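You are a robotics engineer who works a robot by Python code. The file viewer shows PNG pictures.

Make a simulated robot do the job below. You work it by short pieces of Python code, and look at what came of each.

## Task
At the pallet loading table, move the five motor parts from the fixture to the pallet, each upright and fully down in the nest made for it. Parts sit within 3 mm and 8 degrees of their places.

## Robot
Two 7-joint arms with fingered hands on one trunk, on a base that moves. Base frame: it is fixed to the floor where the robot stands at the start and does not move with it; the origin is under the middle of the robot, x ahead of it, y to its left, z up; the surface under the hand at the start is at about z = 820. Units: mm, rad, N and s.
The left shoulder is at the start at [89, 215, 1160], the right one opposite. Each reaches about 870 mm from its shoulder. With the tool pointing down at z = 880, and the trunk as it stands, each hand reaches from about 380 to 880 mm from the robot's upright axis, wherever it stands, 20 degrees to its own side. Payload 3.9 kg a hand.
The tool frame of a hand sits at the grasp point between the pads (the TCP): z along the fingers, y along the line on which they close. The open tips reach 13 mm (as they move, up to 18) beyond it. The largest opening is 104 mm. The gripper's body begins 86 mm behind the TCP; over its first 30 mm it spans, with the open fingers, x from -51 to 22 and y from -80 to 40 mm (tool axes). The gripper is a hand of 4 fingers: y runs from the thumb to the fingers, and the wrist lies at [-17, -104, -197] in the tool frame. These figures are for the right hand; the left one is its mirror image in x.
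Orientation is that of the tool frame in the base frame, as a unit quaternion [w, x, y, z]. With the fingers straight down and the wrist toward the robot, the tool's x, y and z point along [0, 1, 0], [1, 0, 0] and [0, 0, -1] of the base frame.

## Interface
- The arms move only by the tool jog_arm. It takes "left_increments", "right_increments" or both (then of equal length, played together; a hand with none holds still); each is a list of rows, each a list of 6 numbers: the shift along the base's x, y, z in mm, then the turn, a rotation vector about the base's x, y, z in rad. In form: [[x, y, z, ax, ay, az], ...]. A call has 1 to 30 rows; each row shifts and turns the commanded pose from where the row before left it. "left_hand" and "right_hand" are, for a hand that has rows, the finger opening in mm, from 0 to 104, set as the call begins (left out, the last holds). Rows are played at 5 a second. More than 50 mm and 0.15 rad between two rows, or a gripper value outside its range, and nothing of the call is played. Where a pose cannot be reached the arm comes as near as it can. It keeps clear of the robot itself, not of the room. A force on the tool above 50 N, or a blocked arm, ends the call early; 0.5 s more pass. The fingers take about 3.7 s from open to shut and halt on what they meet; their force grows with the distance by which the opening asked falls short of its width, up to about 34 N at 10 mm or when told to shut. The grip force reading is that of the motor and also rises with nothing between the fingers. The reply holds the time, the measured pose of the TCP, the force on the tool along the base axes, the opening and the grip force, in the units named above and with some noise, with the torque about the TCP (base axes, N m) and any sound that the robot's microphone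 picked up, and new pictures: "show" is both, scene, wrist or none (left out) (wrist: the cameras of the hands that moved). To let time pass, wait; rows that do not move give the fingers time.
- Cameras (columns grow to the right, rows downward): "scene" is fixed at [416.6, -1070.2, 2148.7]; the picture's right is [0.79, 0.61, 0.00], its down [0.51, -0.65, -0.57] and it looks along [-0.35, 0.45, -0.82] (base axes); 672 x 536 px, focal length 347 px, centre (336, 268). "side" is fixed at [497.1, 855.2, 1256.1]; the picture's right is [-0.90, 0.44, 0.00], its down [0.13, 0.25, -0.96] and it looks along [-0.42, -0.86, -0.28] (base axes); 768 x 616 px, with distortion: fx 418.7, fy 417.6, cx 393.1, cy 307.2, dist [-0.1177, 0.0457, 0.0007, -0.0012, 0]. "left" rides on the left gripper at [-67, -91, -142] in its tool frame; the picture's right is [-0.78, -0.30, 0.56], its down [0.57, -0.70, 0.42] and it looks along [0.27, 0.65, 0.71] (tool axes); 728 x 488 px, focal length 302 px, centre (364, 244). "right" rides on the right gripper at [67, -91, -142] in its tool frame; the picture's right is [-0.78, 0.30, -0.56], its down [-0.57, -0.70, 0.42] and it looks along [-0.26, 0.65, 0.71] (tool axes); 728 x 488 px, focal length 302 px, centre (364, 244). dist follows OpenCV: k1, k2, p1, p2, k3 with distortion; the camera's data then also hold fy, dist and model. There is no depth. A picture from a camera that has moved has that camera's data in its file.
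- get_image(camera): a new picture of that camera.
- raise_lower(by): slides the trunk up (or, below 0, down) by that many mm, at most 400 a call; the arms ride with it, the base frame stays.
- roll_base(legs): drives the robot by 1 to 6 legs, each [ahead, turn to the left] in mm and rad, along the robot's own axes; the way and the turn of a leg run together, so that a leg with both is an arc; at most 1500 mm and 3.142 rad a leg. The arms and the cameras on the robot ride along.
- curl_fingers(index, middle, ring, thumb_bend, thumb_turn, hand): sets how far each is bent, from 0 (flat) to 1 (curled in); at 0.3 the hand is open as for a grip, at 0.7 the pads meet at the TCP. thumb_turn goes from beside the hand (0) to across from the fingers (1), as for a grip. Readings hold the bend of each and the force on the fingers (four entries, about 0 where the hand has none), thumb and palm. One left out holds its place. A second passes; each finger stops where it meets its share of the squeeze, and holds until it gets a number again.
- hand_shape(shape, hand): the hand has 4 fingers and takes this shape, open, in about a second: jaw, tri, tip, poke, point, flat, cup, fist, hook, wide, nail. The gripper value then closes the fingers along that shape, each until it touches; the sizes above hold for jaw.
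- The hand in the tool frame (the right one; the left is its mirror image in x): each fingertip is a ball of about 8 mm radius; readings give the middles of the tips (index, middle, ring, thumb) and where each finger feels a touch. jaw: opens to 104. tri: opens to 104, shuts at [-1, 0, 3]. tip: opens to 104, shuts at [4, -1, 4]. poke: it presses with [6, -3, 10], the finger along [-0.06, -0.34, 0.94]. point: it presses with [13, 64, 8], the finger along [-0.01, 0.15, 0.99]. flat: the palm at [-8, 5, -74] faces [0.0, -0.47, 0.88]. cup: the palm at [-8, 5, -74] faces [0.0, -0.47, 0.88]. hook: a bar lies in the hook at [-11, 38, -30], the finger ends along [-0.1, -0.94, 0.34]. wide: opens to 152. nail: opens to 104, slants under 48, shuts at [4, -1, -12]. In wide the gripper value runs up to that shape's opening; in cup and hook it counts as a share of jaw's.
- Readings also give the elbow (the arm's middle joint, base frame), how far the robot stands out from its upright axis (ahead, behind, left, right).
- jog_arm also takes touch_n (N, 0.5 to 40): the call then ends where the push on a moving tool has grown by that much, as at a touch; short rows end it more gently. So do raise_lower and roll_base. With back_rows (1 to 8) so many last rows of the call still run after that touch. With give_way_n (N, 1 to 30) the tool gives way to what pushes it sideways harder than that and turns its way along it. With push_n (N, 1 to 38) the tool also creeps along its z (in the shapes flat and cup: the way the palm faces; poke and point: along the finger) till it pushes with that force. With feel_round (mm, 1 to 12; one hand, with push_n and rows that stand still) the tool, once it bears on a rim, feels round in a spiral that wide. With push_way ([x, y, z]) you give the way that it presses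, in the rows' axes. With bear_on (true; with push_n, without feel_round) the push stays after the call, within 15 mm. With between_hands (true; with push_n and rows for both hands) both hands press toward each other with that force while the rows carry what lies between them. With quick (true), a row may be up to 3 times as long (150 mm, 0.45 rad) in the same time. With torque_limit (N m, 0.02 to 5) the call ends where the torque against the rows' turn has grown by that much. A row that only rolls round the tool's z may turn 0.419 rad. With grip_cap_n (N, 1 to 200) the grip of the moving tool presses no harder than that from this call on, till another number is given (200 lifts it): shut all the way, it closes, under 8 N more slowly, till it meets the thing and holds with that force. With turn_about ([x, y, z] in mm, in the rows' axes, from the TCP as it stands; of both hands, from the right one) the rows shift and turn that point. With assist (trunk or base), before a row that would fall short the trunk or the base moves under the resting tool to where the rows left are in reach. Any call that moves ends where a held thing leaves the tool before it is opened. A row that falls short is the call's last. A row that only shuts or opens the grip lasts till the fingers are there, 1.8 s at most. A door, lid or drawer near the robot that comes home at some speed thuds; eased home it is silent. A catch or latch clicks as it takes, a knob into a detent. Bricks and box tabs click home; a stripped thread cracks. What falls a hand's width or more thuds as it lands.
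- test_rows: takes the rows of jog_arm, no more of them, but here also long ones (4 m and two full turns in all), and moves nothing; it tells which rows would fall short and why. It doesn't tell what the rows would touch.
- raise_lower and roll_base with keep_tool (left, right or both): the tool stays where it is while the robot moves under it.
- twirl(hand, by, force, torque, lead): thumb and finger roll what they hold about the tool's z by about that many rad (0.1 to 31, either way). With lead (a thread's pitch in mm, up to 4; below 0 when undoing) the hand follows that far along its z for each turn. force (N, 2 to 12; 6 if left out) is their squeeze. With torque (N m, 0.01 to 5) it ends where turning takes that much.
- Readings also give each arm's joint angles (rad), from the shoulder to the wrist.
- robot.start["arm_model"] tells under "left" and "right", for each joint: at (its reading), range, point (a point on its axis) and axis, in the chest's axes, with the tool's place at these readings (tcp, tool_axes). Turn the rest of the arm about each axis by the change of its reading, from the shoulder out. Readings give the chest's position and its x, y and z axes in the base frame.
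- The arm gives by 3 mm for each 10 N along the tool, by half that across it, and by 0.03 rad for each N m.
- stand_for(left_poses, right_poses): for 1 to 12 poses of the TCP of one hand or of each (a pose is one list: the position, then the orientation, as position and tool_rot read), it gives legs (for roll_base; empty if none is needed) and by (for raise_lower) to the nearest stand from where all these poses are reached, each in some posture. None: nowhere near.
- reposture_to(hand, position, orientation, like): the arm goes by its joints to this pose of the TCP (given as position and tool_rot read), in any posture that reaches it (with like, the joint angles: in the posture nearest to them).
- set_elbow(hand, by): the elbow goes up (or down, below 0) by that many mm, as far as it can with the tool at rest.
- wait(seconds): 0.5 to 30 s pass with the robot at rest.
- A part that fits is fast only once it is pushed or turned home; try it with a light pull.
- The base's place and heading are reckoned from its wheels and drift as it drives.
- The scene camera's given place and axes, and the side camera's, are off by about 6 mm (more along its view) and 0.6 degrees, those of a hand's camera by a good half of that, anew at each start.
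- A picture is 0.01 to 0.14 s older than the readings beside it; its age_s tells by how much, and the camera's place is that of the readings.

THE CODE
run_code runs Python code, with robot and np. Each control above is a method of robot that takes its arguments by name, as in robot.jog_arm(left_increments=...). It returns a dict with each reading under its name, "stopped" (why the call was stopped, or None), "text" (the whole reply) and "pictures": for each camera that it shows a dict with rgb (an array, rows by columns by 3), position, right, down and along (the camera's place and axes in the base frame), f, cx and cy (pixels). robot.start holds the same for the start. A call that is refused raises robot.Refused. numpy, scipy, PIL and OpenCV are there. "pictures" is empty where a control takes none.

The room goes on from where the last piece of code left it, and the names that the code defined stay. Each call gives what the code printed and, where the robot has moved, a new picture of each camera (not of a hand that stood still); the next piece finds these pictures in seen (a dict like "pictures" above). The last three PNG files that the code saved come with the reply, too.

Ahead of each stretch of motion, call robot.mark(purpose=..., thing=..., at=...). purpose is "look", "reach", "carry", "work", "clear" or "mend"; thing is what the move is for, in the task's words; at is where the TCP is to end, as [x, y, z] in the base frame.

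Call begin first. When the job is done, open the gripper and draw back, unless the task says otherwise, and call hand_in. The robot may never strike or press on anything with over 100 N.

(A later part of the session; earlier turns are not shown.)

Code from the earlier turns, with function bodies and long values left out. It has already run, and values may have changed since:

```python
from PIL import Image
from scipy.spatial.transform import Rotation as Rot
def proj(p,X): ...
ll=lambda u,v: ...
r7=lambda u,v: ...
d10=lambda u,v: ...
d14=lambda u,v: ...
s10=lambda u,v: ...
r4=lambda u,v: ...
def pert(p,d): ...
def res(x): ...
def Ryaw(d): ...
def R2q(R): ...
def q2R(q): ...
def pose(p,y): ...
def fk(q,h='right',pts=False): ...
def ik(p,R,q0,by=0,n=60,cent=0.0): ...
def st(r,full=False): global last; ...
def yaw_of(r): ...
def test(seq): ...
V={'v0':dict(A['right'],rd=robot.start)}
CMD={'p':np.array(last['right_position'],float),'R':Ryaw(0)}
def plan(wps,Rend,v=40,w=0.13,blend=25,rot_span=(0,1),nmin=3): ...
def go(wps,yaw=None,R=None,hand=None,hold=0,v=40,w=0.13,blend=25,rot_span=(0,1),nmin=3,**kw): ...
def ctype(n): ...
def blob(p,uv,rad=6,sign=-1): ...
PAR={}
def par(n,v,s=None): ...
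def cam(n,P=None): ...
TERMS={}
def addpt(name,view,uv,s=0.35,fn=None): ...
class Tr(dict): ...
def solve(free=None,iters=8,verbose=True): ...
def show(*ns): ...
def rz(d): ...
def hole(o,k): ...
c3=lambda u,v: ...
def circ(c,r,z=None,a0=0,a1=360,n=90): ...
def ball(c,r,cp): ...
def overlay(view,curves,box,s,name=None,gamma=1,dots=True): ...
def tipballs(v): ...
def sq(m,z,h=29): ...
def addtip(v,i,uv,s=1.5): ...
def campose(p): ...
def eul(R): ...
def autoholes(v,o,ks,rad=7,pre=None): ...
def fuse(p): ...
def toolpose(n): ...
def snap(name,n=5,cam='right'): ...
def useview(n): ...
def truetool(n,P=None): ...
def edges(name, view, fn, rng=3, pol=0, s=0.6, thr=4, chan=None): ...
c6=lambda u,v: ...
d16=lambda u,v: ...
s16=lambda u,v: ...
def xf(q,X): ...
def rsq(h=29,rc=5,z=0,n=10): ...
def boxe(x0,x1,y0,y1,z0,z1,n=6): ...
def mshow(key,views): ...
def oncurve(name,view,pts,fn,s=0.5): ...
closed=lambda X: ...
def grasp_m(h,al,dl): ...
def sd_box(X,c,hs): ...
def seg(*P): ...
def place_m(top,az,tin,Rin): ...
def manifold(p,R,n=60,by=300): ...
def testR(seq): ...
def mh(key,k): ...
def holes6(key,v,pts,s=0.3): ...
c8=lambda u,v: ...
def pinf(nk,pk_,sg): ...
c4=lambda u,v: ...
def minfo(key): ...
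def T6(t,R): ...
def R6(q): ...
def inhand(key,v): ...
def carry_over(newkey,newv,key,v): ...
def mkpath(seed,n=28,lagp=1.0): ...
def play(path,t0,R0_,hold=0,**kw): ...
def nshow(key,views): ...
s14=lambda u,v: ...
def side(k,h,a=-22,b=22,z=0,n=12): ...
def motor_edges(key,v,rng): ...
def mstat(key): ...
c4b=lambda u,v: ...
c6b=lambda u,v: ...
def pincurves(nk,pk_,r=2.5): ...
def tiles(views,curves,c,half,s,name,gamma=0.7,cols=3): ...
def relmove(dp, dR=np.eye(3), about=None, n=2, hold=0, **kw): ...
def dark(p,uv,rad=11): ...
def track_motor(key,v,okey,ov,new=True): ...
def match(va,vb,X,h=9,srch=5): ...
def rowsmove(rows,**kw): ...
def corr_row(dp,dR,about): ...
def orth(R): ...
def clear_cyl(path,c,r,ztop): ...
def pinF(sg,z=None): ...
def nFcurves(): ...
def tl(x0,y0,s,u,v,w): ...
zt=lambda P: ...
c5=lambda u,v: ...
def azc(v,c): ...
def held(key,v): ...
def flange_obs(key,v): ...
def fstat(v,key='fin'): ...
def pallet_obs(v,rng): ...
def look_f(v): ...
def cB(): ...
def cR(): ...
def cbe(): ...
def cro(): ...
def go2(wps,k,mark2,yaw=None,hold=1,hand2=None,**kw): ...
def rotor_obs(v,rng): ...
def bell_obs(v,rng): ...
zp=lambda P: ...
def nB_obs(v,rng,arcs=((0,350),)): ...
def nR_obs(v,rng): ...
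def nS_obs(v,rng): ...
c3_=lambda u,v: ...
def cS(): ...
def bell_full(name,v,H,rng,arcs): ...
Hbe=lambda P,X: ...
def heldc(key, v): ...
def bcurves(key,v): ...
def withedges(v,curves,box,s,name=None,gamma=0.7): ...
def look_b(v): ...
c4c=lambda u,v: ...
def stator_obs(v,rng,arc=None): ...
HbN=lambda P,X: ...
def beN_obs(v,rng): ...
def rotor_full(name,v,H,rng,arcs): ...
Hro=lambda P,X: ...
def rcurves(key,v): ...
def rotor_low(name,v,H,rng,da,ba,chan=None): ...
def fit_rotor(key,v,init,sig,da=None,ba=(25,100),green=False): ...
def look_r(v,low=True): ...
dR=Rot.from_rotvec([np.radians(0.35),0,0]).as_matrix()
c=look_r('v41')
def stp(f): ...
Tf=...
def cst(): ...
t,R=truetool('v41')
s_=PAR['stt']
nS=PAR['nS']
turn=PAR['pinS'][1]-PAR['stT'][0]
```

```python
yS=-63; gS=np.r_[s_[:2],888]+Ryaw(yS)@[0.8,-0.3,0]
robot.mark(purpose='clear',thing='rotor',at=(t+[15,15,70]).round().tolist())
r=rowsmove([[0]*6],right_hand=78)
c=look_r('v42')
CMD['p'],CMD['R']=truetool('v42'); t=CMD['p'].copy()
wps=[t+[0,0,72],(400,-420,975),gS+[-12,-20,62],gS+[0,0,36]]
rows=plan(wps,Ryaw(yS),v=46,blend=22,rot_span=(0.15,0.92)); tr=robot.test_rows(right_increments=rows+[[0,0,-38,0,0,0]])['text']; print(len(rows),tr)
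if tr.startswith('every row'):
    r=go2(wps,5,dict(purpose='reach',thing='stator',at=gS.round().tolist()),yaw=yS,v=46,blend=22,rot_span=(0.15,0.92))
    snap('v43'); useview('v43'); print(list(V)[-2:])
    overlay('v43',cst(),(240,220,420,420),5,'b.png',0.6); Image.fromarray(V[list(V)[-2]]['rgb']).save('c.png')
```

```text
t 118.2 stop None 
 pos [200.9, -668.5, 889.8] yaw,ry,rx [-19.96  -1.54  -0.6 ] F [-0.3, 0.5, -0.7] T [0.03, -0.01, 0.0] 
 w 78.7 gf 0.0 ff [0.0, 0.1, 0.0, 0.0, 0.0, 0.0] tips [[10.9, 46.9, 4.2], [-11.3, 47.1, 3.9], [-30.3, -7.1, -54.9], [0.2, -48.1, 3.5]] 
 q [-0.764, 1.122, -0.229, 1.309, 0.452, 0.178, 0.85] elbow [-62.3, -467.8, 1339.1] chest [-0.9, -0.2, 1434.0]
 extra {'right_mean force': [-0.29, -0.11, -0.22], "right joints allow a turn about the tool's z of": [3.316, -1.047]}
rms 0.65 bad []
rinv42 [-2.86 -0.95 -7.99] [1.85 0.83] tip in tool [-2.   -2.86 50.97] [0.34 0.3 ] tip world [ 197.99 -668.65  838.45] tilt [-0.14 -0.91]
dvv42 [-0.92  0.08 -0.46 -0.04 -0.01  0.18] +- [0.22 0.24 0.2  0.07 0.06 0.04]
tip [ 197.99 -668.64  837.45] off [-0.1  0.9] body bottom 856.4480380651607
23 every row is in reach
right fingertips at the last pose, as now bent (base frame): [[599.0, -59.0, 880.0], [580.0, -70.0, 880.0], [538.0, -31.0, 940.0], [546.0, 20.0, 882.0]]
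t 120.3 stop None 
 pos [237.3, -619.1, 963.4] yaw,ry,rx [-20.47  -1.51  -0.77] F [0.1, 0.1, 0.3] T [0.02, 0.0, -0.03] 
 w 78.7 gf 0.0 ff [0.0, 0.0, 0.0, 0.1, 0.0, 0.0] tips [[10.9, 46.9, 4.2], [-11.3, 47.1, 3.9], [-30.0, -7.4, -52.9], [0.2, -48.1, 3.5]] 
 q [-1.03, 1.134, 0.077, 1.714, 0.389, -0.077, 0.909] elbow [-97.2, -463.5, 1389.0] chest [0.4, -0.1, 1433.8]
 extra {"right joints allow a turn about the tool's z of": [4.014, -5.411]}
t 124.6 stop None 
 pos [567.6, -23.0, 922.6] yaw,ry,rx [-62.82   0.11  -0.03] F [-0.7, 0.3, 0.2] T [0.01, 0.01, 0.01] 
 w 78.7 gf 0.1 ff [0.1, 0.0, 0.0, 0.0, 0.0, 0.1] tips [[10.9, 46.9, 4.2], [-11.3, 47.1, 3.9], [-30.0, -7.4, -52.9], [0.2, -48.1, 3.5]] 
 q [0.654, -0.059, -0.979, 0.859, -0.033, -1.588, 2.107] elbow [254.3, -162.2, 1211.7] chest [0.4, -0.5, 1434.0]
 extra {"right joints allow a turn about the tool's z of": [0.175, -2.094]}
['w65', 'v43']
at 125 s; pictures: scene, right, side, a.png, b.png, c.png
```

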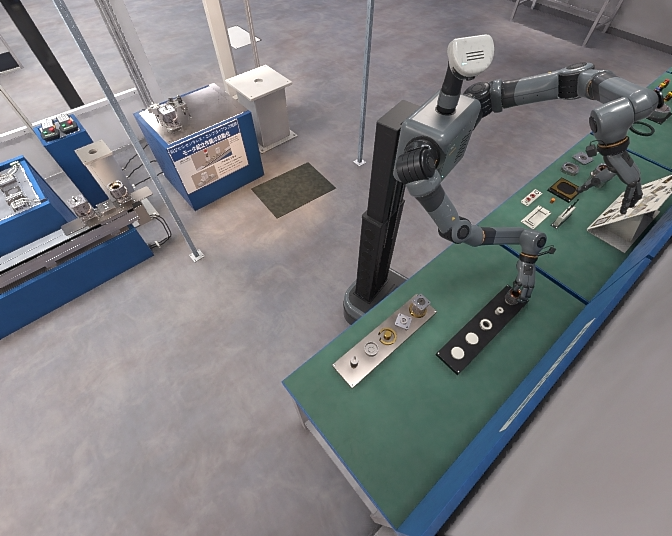

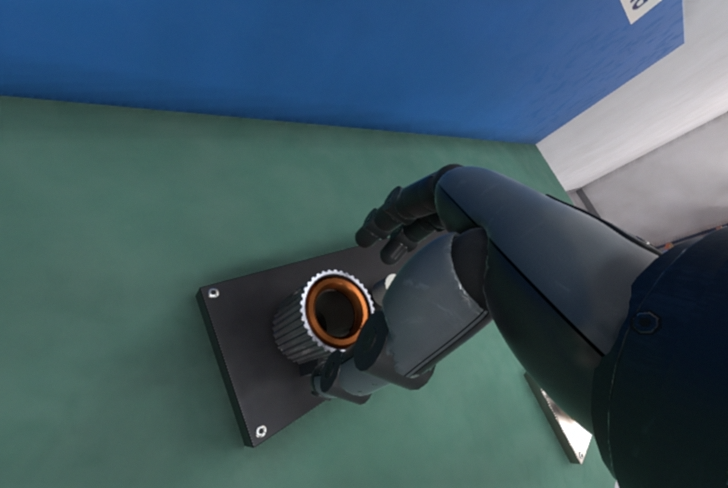

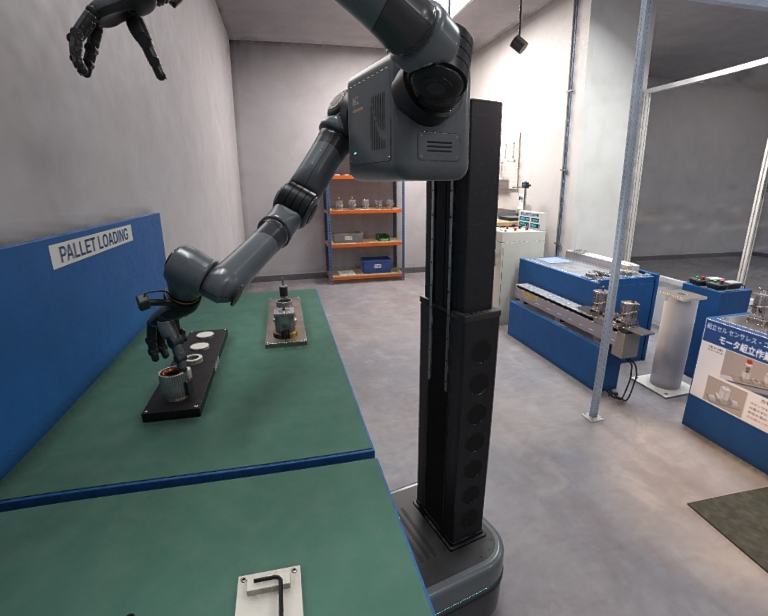

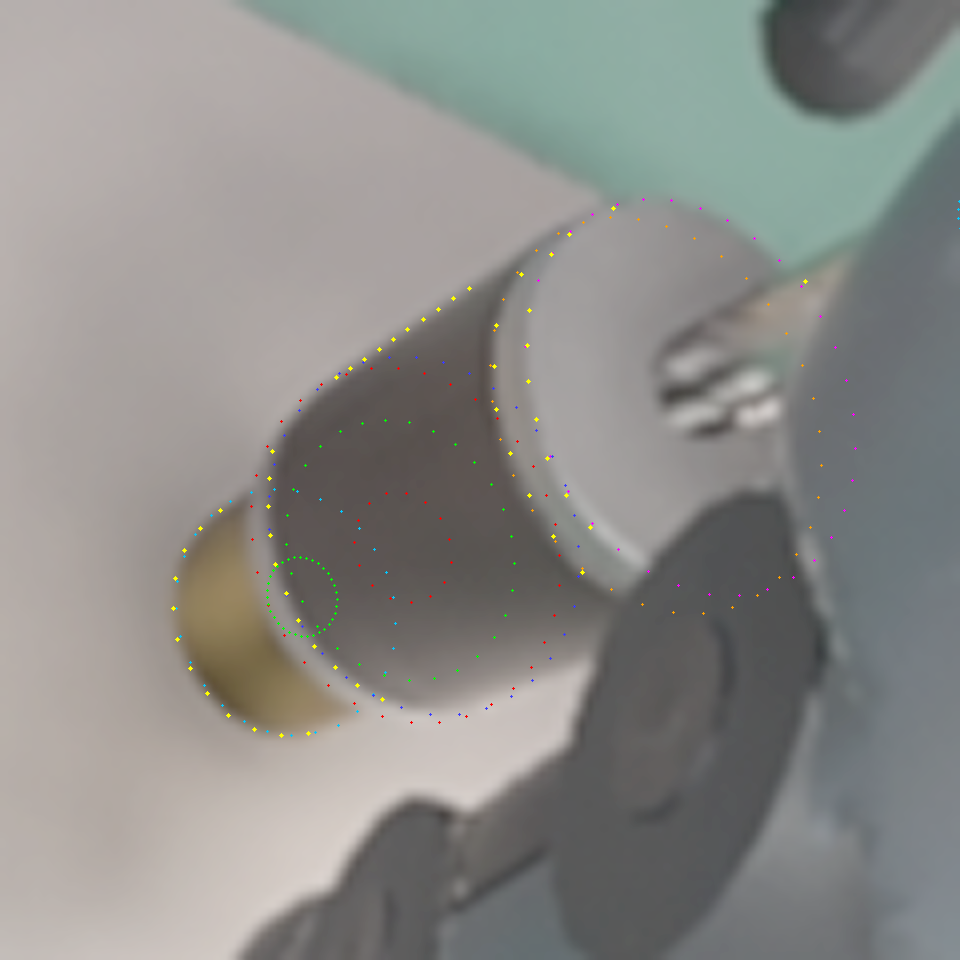

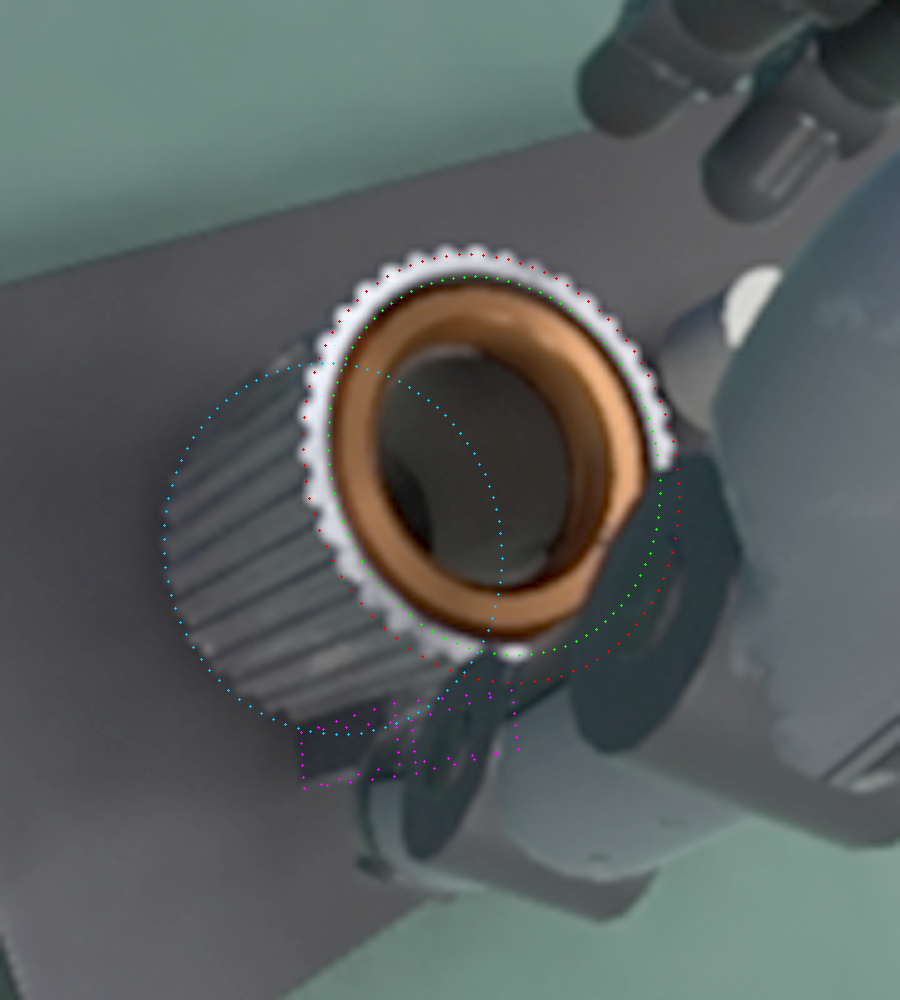

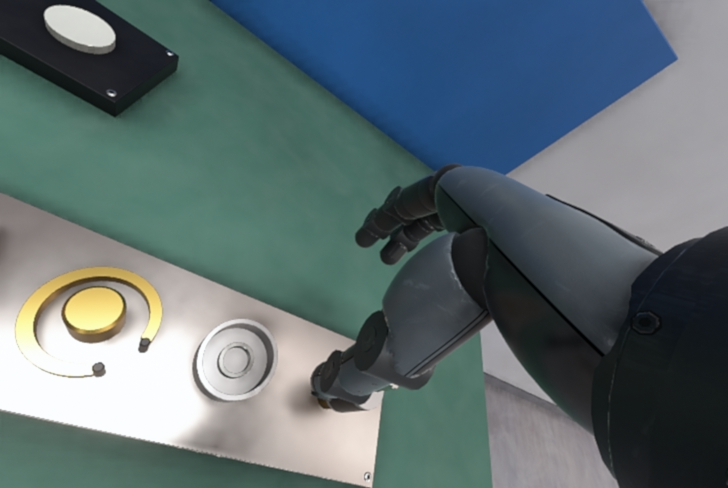

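```python
def fix_obs(v):
    for k in('fsFL','fsNL'):
        u=proj(cam(v),PAR[k]); b_=dark(V[v],u,6); print(k,b_-u)
        if np.linalg.norm(b_-u)<3: addpt(k,v,b_,0.7)
for rng in(2.5,1.5): stator_obs('v43',rng,(-150,100)); solve(['dvv43'])
CMD['p'],CMD['R']=truetool('v43')
r=go([gS],yaw=yS,v=14,hold=1)
snap('v44'); useview('v44')
for rng in(3,1.5): stator_obs('v44',rng,(-105,95)); solve(['dvv44'])
t,R=truetool('v44'); e=R.T@(PAR['stt']-t); print('stator in tool',e,eul(R))
if np.abs(e-[-0.8,0.3,-9.2]).max()<2.2 and not r['stopped']:
    r=rowsmove([[0]*6]*3,right_hand=40,grip_cap_n=14); print(r['right_bend'])
    snap('v45'); useview('v45'); PAR['dvv45']=PAR['dvv44'].copy()
    Image.fromarray(np.hstack([overlay(v,cst(),(280,235,405,375),6,gamma=0.6) for v in('v44','v45')])).save('a.png')
```

```text
rms 0.33 bad []
rms 0.3 bad []
rows 4 target [568.19 -22.36 888.  ]
t 125.8 stop None 
 pos [567.3, -22.3, 889.6] yaw,ry,rx [-63.4    0.16   0.2 ] F [-0.7, -0.4, 0.7] T [0.03, -0.04, 0.0] 
 w 78.7 gf 0.0 ff [0.0, 0.1, 0.0, 0.0, 0.1, 0.0] tips [[10.9, 46.9, 4.2], [-11.3, 47.1, 3.9], [-30.0, -7.4, -52.9], [0.2, -48.1, 3.5]] 
 q [0.733, -0.096, -1.134, 0.668, 0.133, -1.466, 2.201] elbow [261.9, -147.2, 1224.0] chest [0.1, -0.2, 1434.1]
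 extra {"right joints allow a turn about the tool's z of": [0.0, -2.793]}
rms 0.31 bad []
rms 0.32 bad []
stator in tool [-0.83  1.37 -9.02] [-63.33   0.16   0.19]
t 127.4 stop None 
 pos [567.6, -22.3, 889.5] yaw,ry,rx [-63.29   0.16   0.2 ] F [0.8, -1.6, 0.3] T [0.03, 0.04, -0.01] 
 w 46.8 gf 14.1 ff [7.0, 7.4, 0.0, 0.1, 12.7, 0.0] tips [[10.1, 31.5, 3.9], [-11.5, 30.5, 4.2], [-30.3, -6.9, -60.3], [0.5, -33.2, 2.8]] 
 q [0.733, -0.096, -1.134, 0.668, 0.131, -1.466, 2.201] elbow [261.9, -147.2, 1224.0] chest [0.5, -0.2, 1434.1]
 extra {'right_mean force': [0.14, -0.52, 0.29], 'right_touch': [[8.4, 26.2, 4.7], [-9.0, 26.6, 3.2], None, [-0.2, -28.1, 2.5]], "right joints allow a turn about the tool's z of": [0.0, -2.793]}
[0.52, 0.52, 0.99, 0.52, 1.0]
at 127 s; pictures: scene, right, side, a.png
```

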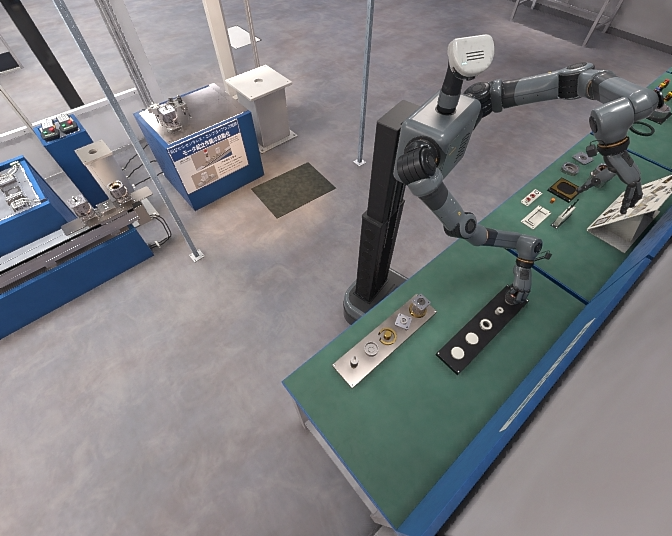

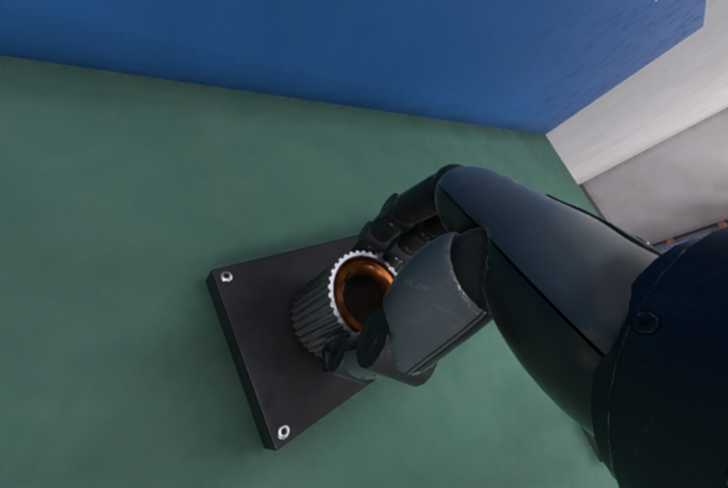

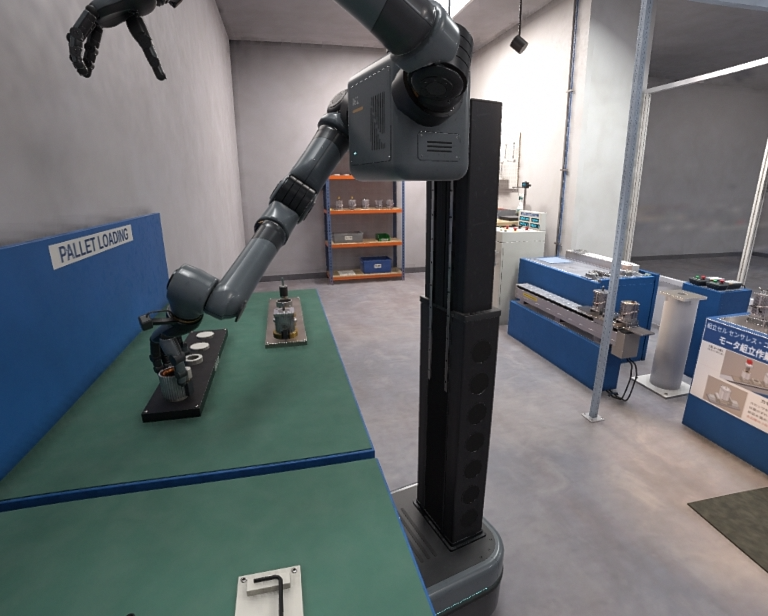

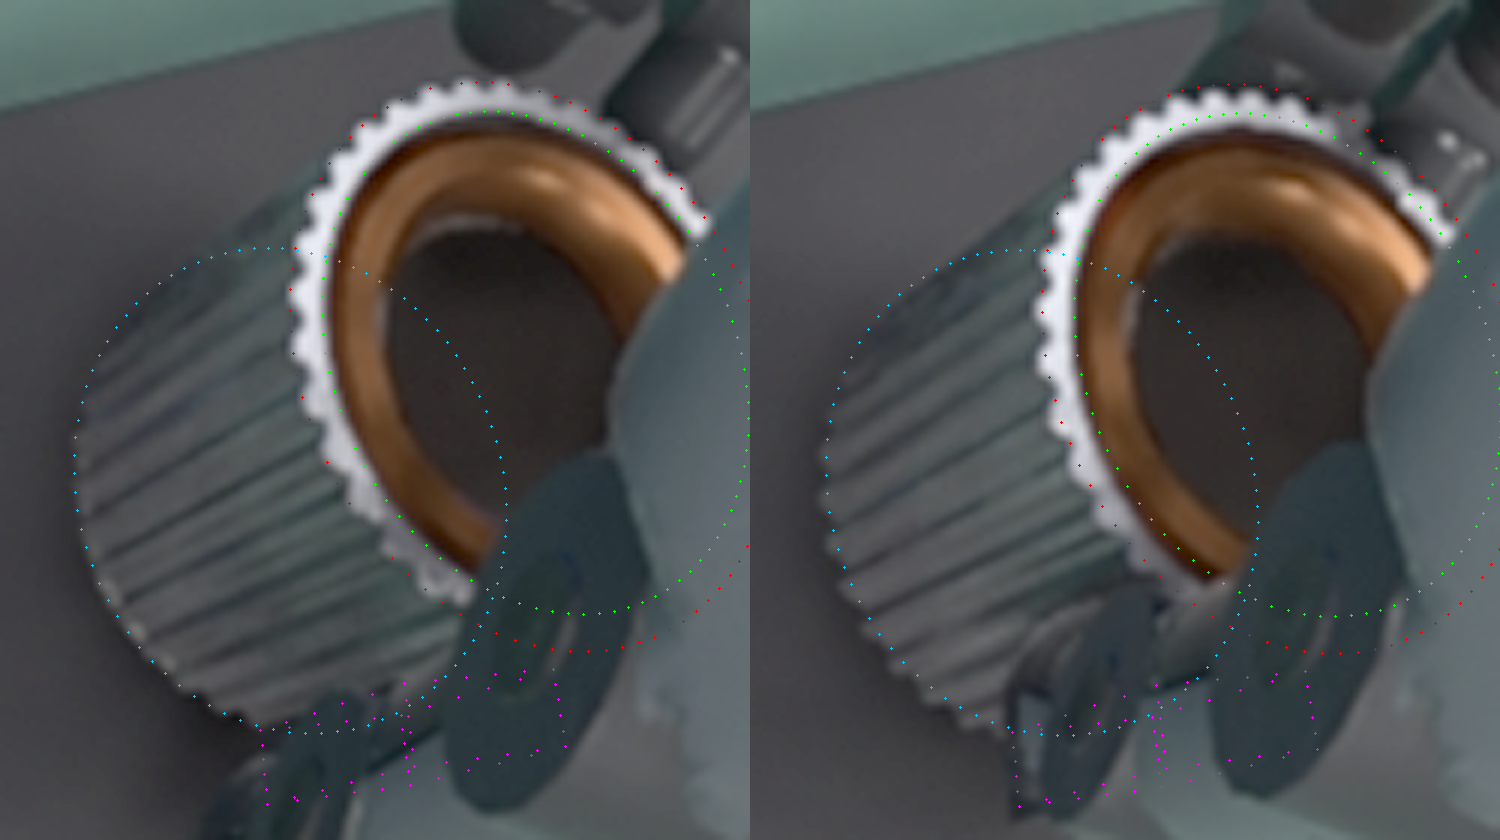

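```python
robot.mark(purpose='carry',thing='stator',at=[236,-489,875])
t,R=truetool('v44'); CMD['p']=t.copy(); CMD['R']=R
r=go([t+[0,0,24]],v=9,hold=1); print(r['right_bend'])
snap('v46'); useview('v46')
yP=eul(R)[0]+PAR['pinS'][1]-PAR['stT'][0]; pS=np.r_[PAR['nS'][:2],912]-Ryaw(yP)@[-0.2,0.3,0]
wps=[t+[-25,-25,31],(390,-400,920),(290,-478,918),pS]
for span in[(0.03,0.8),(0.03,0.65),(0.03,0.92)]:
    rows=plan(wps,Ryaw(yP),v=27,blend=40,rot_span=span); print(span,len(rows),robot.test_rows(right_increments=rows+[[0,0,-38,0,0,0]])['text'].split('\n')[0])
Image.fromarray(np.hstack([overlay(v,[],(280,235,405,375),6,gamma=0.6) for v in('v45','v46')])).save('a.png')
```

```text
rows 5 target [567.72 -21.37 912.18]
t 128.5 stop None 
 pos [567.3, -24.6, 913.1] yaw,ry,rx [-63.29   0.16   0.2 ] F [0.1, 0.4, -4.1] T [0.01, 0.01, -0.02] 
 w 45.8 gf 13.9 ff [6.7, 6.8, 0.0, 0.0, 13.1, 0.0] tips [[10.2, 30.4, 3.5], [-11.5, 30.5, 4.2], [-30.2, -6.0, -64.4], [0.4, -33.9, 3.5]] 
 q [0.728, -0.005, -1.155, 0.859, 0.168, -1.573, 2.206] elbow [269.5, -170.6, 1222.4] chest [0.9, -0.2, 1433.4]
 extra {'right_touch': [[8.2, 25.0, 4.6], [-8.9, 27.0, 4.3], None, [-0.2, -27.8, 3.0]], "right joints allow a turn about the tool's z of": [0.175, -2.967]}
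[0.52, 0.52, 1.0, 0.51, 1.0]
(0.03, 0.8) 28 every row is in reach
(0.03, 0.65) 28 every row is in reach
(0.03, 0.92) 28 every row is in reach
at 129 s; pictures: scene, right, side, a.png
```

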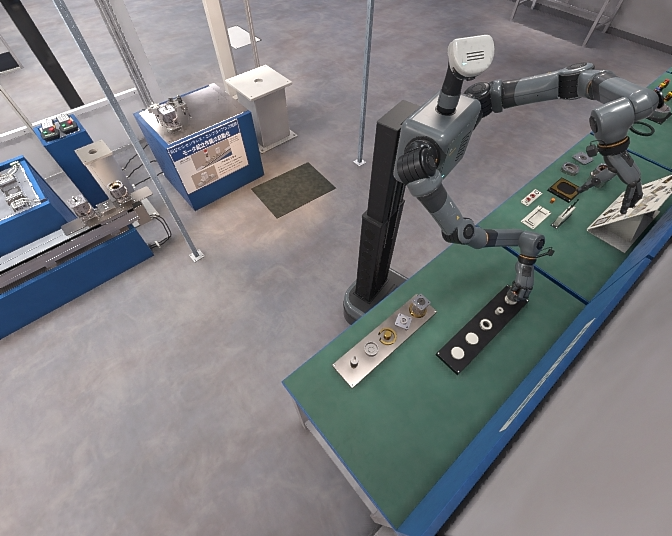

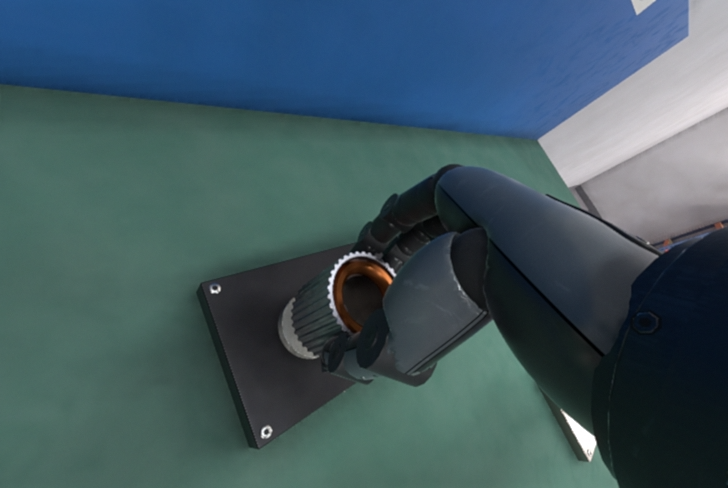

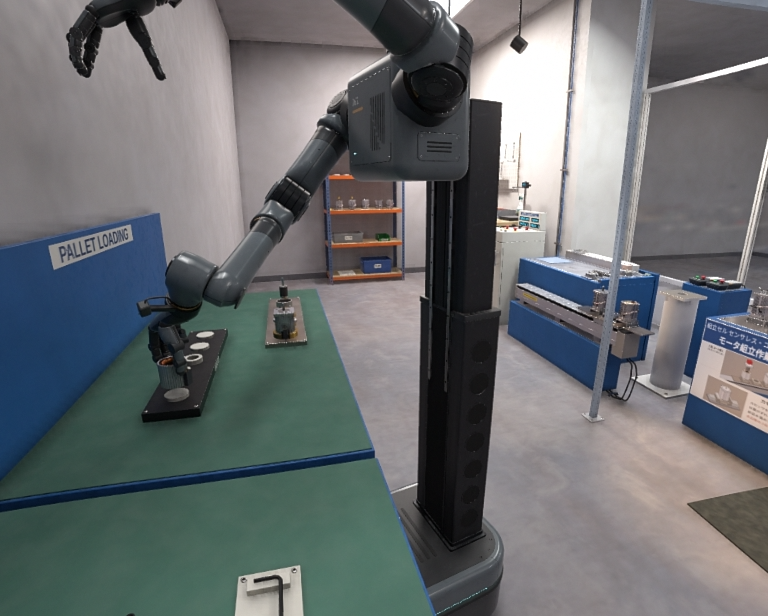

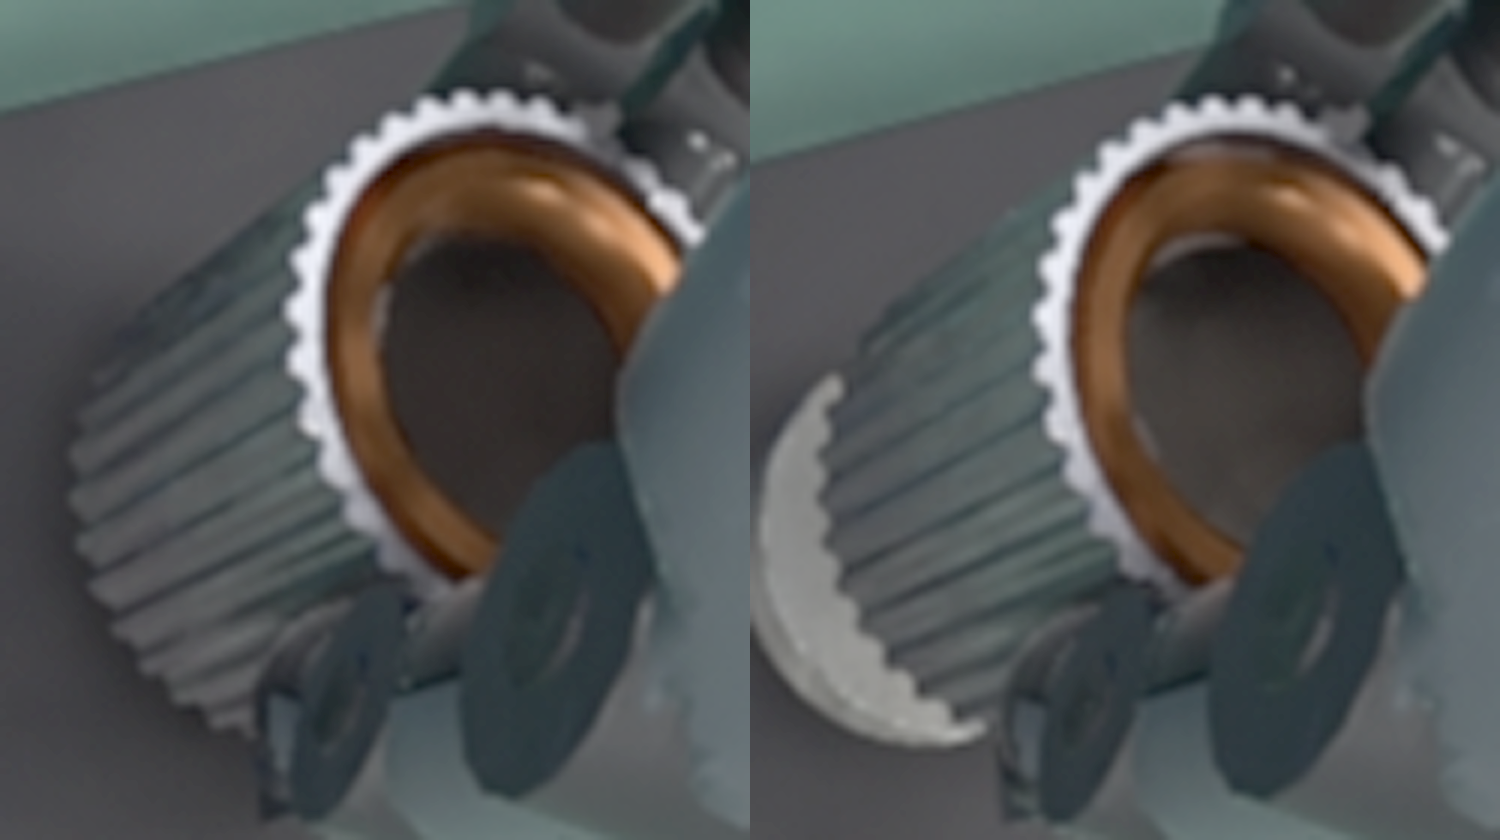

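```python
CMD['p']=truetool('v46')[0]
r=go(wps,yaw=yP,v=27,blend=40,rot_span=(0.03,0.8),hold=2); print(r['right_bend'])
snap('v47'); useview('v47')
overlay('v47',cS(),(240,220,430,420),6,'a.png',0.6)
```

```text
rows 30 target [ 235.45 -489.05  912.  ]
t 134.6 stop None 
 pos [235.7, -488.5, 911.4] yaw,ry,rx [11.45 -0.15  0.18] F [0.4, -0.1, -4.2] T [0.03, -0.01, -0.03] 
 w 45.9 gf 14.4 ff [6.5, 6.8, 0.0, 0.0, 13.0, 0.0] tips [[10.2, 30.4, 3.5], [-11.5, 30.5, 4.2], [-30.2, -6.0, -64.4], [0.4, -33.9, 3.5]] 
 q [-0.901, 0.955, -0.002, 1.581, -0.894, 0.353, 1.58] elbow [-108.0, -437.3, 1335.3] chest [0.5, -0.5, 1432.4]
 extra {'right_mean force': [-0.12, -0.29, -4.28], 'right_touch': [[8.2, 24.8, 3.5], [-9.3, 25.4, 4.0], None, [-0.5, -27.7, 2.3]], "right joints allow a turn about the tool's z of": [3.142, -4.712]}
[0.52, 0.52, 1.0, 0.51, 1.0]
at 135 s; pictures: scene, right, side, a.png
```

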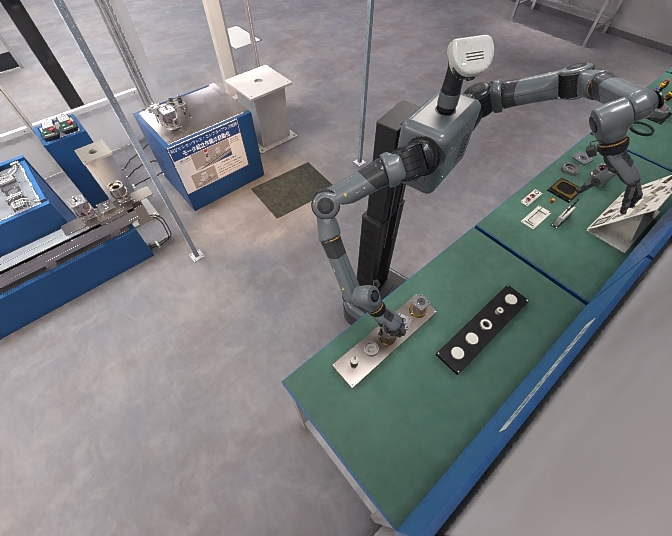

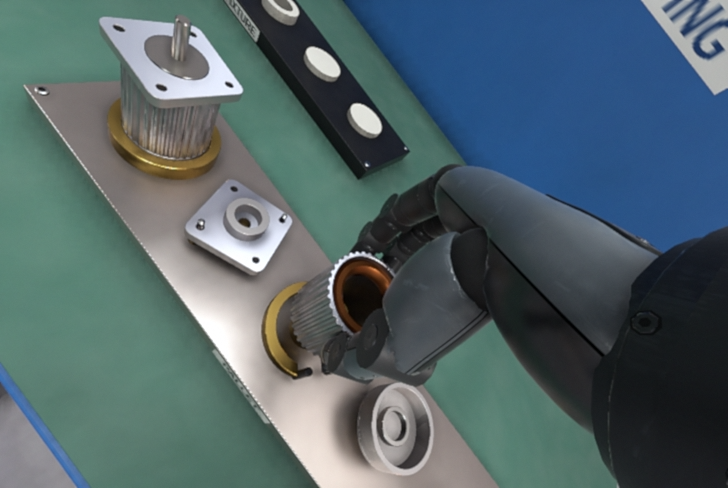

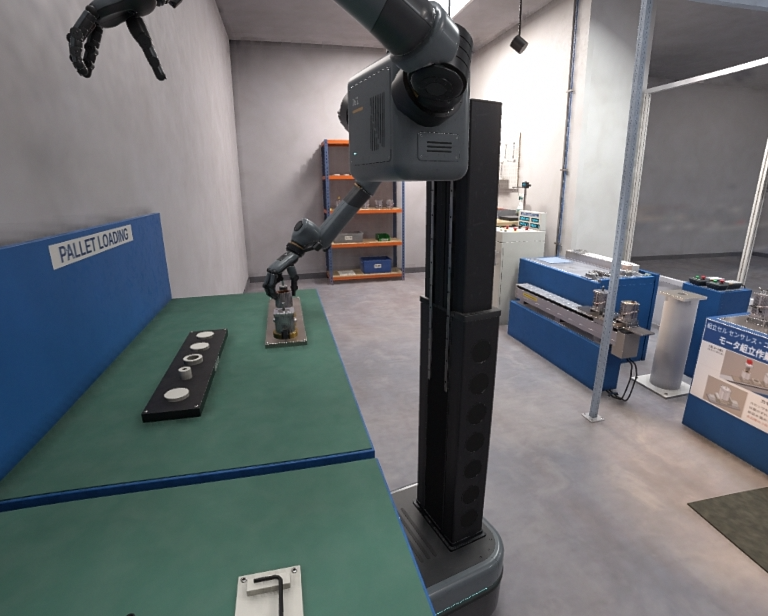

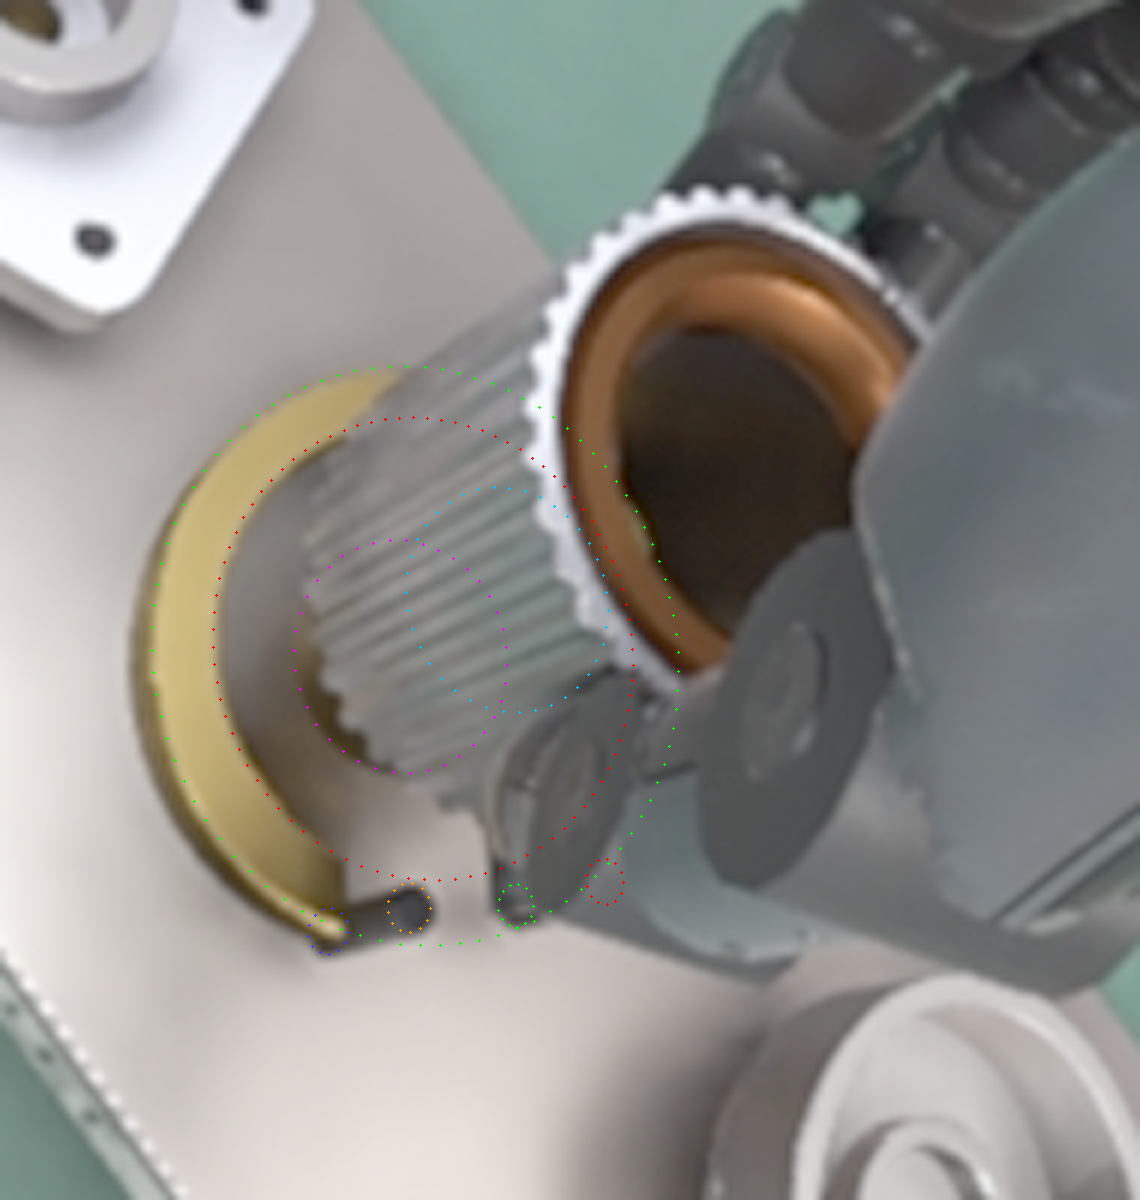

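```python
import inspect
print([k for k in TERMS if isinstance(k,tuple) and k[1] in('v44','v45','v46','v47')])
print([k for k in TERMS if isinstance(k,tuple) and k[1] in('v40','v41','v42','v43')])
print({k:np.round(v,2).tolist() for k,v in PAR.items() if not k.startswith('dv')})
Image.fromarray(V['v47']['rgb']).resize((1456,976),Image.BICUBIC).save('a.png')
overlay('v47',cS(),(300,120,560,380),4,'b.png',gamma=0.7);
print(truetool('v47'))
```

```text
[('sti', 'v44')]
[('bNo', 'v40'), ('nSi', 'v40'), ('nSo', 'v40'), ('nRb', 'v40'), ('bNi', 'v40'), ('rinv40t', 'v40'), ('rinv40c', 'v40'), ('rinv40s-1', 'v40'), ('rinv40d', 'v40'), ('bNo', 'v41'), ('nSi', 'v41'), ('nSo', 'v41'), ('nRb', 'v41'), ('bNi', 'v41'), ('rinv41t', 'v41'), ('rinv41c', 'v41'), ('rinv41s-1', 'v41'), ('rinv41d', 'v41'), ('bNo', 'v42'), ('nSi', 'v42'), ('nSo', 'v42'), ('nRb', 'v42'), ('bNi', 'v42'), ('rinv42t', 'v42'), ('rinv42c', 'v42'), ('rinv42s-1', 'v42'), ('rinv42d', 'v42'), ('sti', 'v43')]
{'mntS': [-3.51, 0.82, -0.71, 0.0, 0.01, 0.0], 'mntD': [-2.72, -0.48, -4.72, 0.0, 0.0, 0.0], 'mntL': [-0.21, -0.09, 2.84, 0.0, 0.0, 0.0], 'mntR': [1.98, 1.46, -1.08, -0.0, -0.0, -0.0], 'hp': [20.99], 'fl': [511.69, -293.47, 855.35, -11.78], 'mo': [496.11, -384.19, 922.56, -17.13], 'fsNR': [434.62, -426.75, 840.49], 'fsFR': [528.02, -446.12, 840.48], 'fsNL': [531.52, 39.93, 840.49], 'fsFL': [625.82, 20.41, 840.5], 'fcNR': [428.02, -431.09, 839.63], 'fcFR': [532.84, -453.65, 839.63], 'fcNL': [526.56, 47.72, 839.63], 'fcFL': [633.26, 25.12, 839.63], 'mshaft': [496.27, -384.08, 946.55], 'rshaft': [549.49, -112.94, 934.4], 'rtop': [548.58, -113.42, 903.3], 'btop': [528.68, -203.32, 870.48], 'stop': [567.02, -23.61, 896.58], 'mc': [496.45, -383.87, 922.46], 'psFL': [334.17, -266.93, 834.51], 'pcFL': [341.99, -262.06, 834.12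], 'pcNR': [129.77, -714.7, 834.12], 'pcFR': [241.79, -741.42, 834.12], 'bush': [198.21, -669.11, 855.94], 'mandrel': [235.71, -491.42, 862.64], 'nM': [273.53, -309.03, 847.02], 'nMr': [28.5, 35.85], 'mf': [458.36, -319.81, 877.35, -1.26, 0.53, -1.98], 'mdim': [28.97, 6.91, 61.04, 74.16, 28.23, 24.2], 'pinM': [33.2, 78.09, 17.0, 856.8], 'm7': [459.35, -325.14, 876.36, -1.19, 0.61, -1.87], 'm10': [455.79, -321.91, 897.74, -1.14, 0.58, -1.9], 'm11': [271.95, -310.05, 940.63, 0.0, 0.01, -1.76], 'pil': [17.24, 0.85], 'm12': [272.76, -308.37, 932.01, -0.01, -0.01, -1.76], 'm13': [273.82, -310.04, 920.69, 0.01, 0.01, -1.79], 'm14': [273.28, -308.95, 908.42, 0.0, -0.01, -1.79], 'm15': [273.5, -308.61, 908.85, -0.0, -0.01, -1.79], 'nF': [254.56, -399.56, 844.51, -32.03], 'nFd': [16.06, 859.47], 'be': [530.56, -203.34, 869.9], 'ber': [28.22, 24.3], 'fin': [-0.05, -1.83, 1.19, -2.22, -2.22, 0.0], 'nS': [235.78, -489.18, 843.86], 'nSd': [28.68, 35.81, 14.88, 863.92], 'moN': [273.25, -308.54, 908.88, -102.99], 'nSm': [13.24], 'pedF': [511.31, -293.56, 848.29, 24.7], 'pedM': [492.88, -383.65, 847.28, 24.31], 'flN': [254.69, -399.73, 852.3, 13.06], 'nB': [216.89, -579.26, 845.07], 'nBd': [13.93, 21.04], 'nR': [198.08, -669.54, 854.99], 'nRd': [4.68, 11.01], 'ro': [549.16, -113.08, 902.87], 'rod': [15.0, 867.0, 934.63, 4.0], 'beb': [852.5], 'rot_r': [14.69], 'nBi': [12.7], 'pinS': [34.34, 223.15, 21.36, 856.68], 'bdim': [24.73, 24.46, -15.26, -18.58, 12.47, -9.0], 'bin27': [-0.87, 0.82, -5.47, -0.01, 0.01], 'bin': [-0.9, 0.87, -5.16, -0.01, 0.01], 'binv29': [-0.94, 0.79, -5.09, -0.01, 0.01], 'binv30': [-0.9, 1.15, -5.23, 0.0, 0.01], 'stt': [567.61, -22.99, 897.2], 'str': [24.78], 'beN': [216.85, -579.75, 863.09], 'rdim': [14.88, -4.27, -37.11, -40.66], 'rin34': [-1.66, -0.38, -7.99, 0.0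, 0.0], 'rin35': [-1.35, -0.27, -8.05, 0.05, -0.01], 'rin': [-1.36, -0.12, -7.96, 0.02, -0.0], 'rin33': [-0.79, 0.86, -7.6, -0.01, -0.01], 'rinv37': [-1.42, -0.14, -7.99, 0.03, 0.0], 'rinv38': [-1.87, -0.3, -7.97, 0.03, 0.01], 'rinv39': [-1.57, -0.48, -7.95, 0.02, -0.0], 'rinv40': [-1.6, -0.49, -7.97, 0.02, -0.0], 'rinv41': [-1.2, -0.4, -7.96, 0.03, -0.01], 'stT': [148.54, 34.4, 8.83, 877.68, 4.48, 31.43, 879.98, 847.9], 'rinv42': [-2.86, -0.95, -7.99, 0.03, 0.01]}
(array([ 235.59, -488.33,  911.85]), array([[-0.2 ,  0.98,  0.  ],
       [ 0.98,  0.2 ,  0.  ],
       [ 0.  ,  0.  , -1.  ]]))
at 135 s; pictures: a.png, b.png
```

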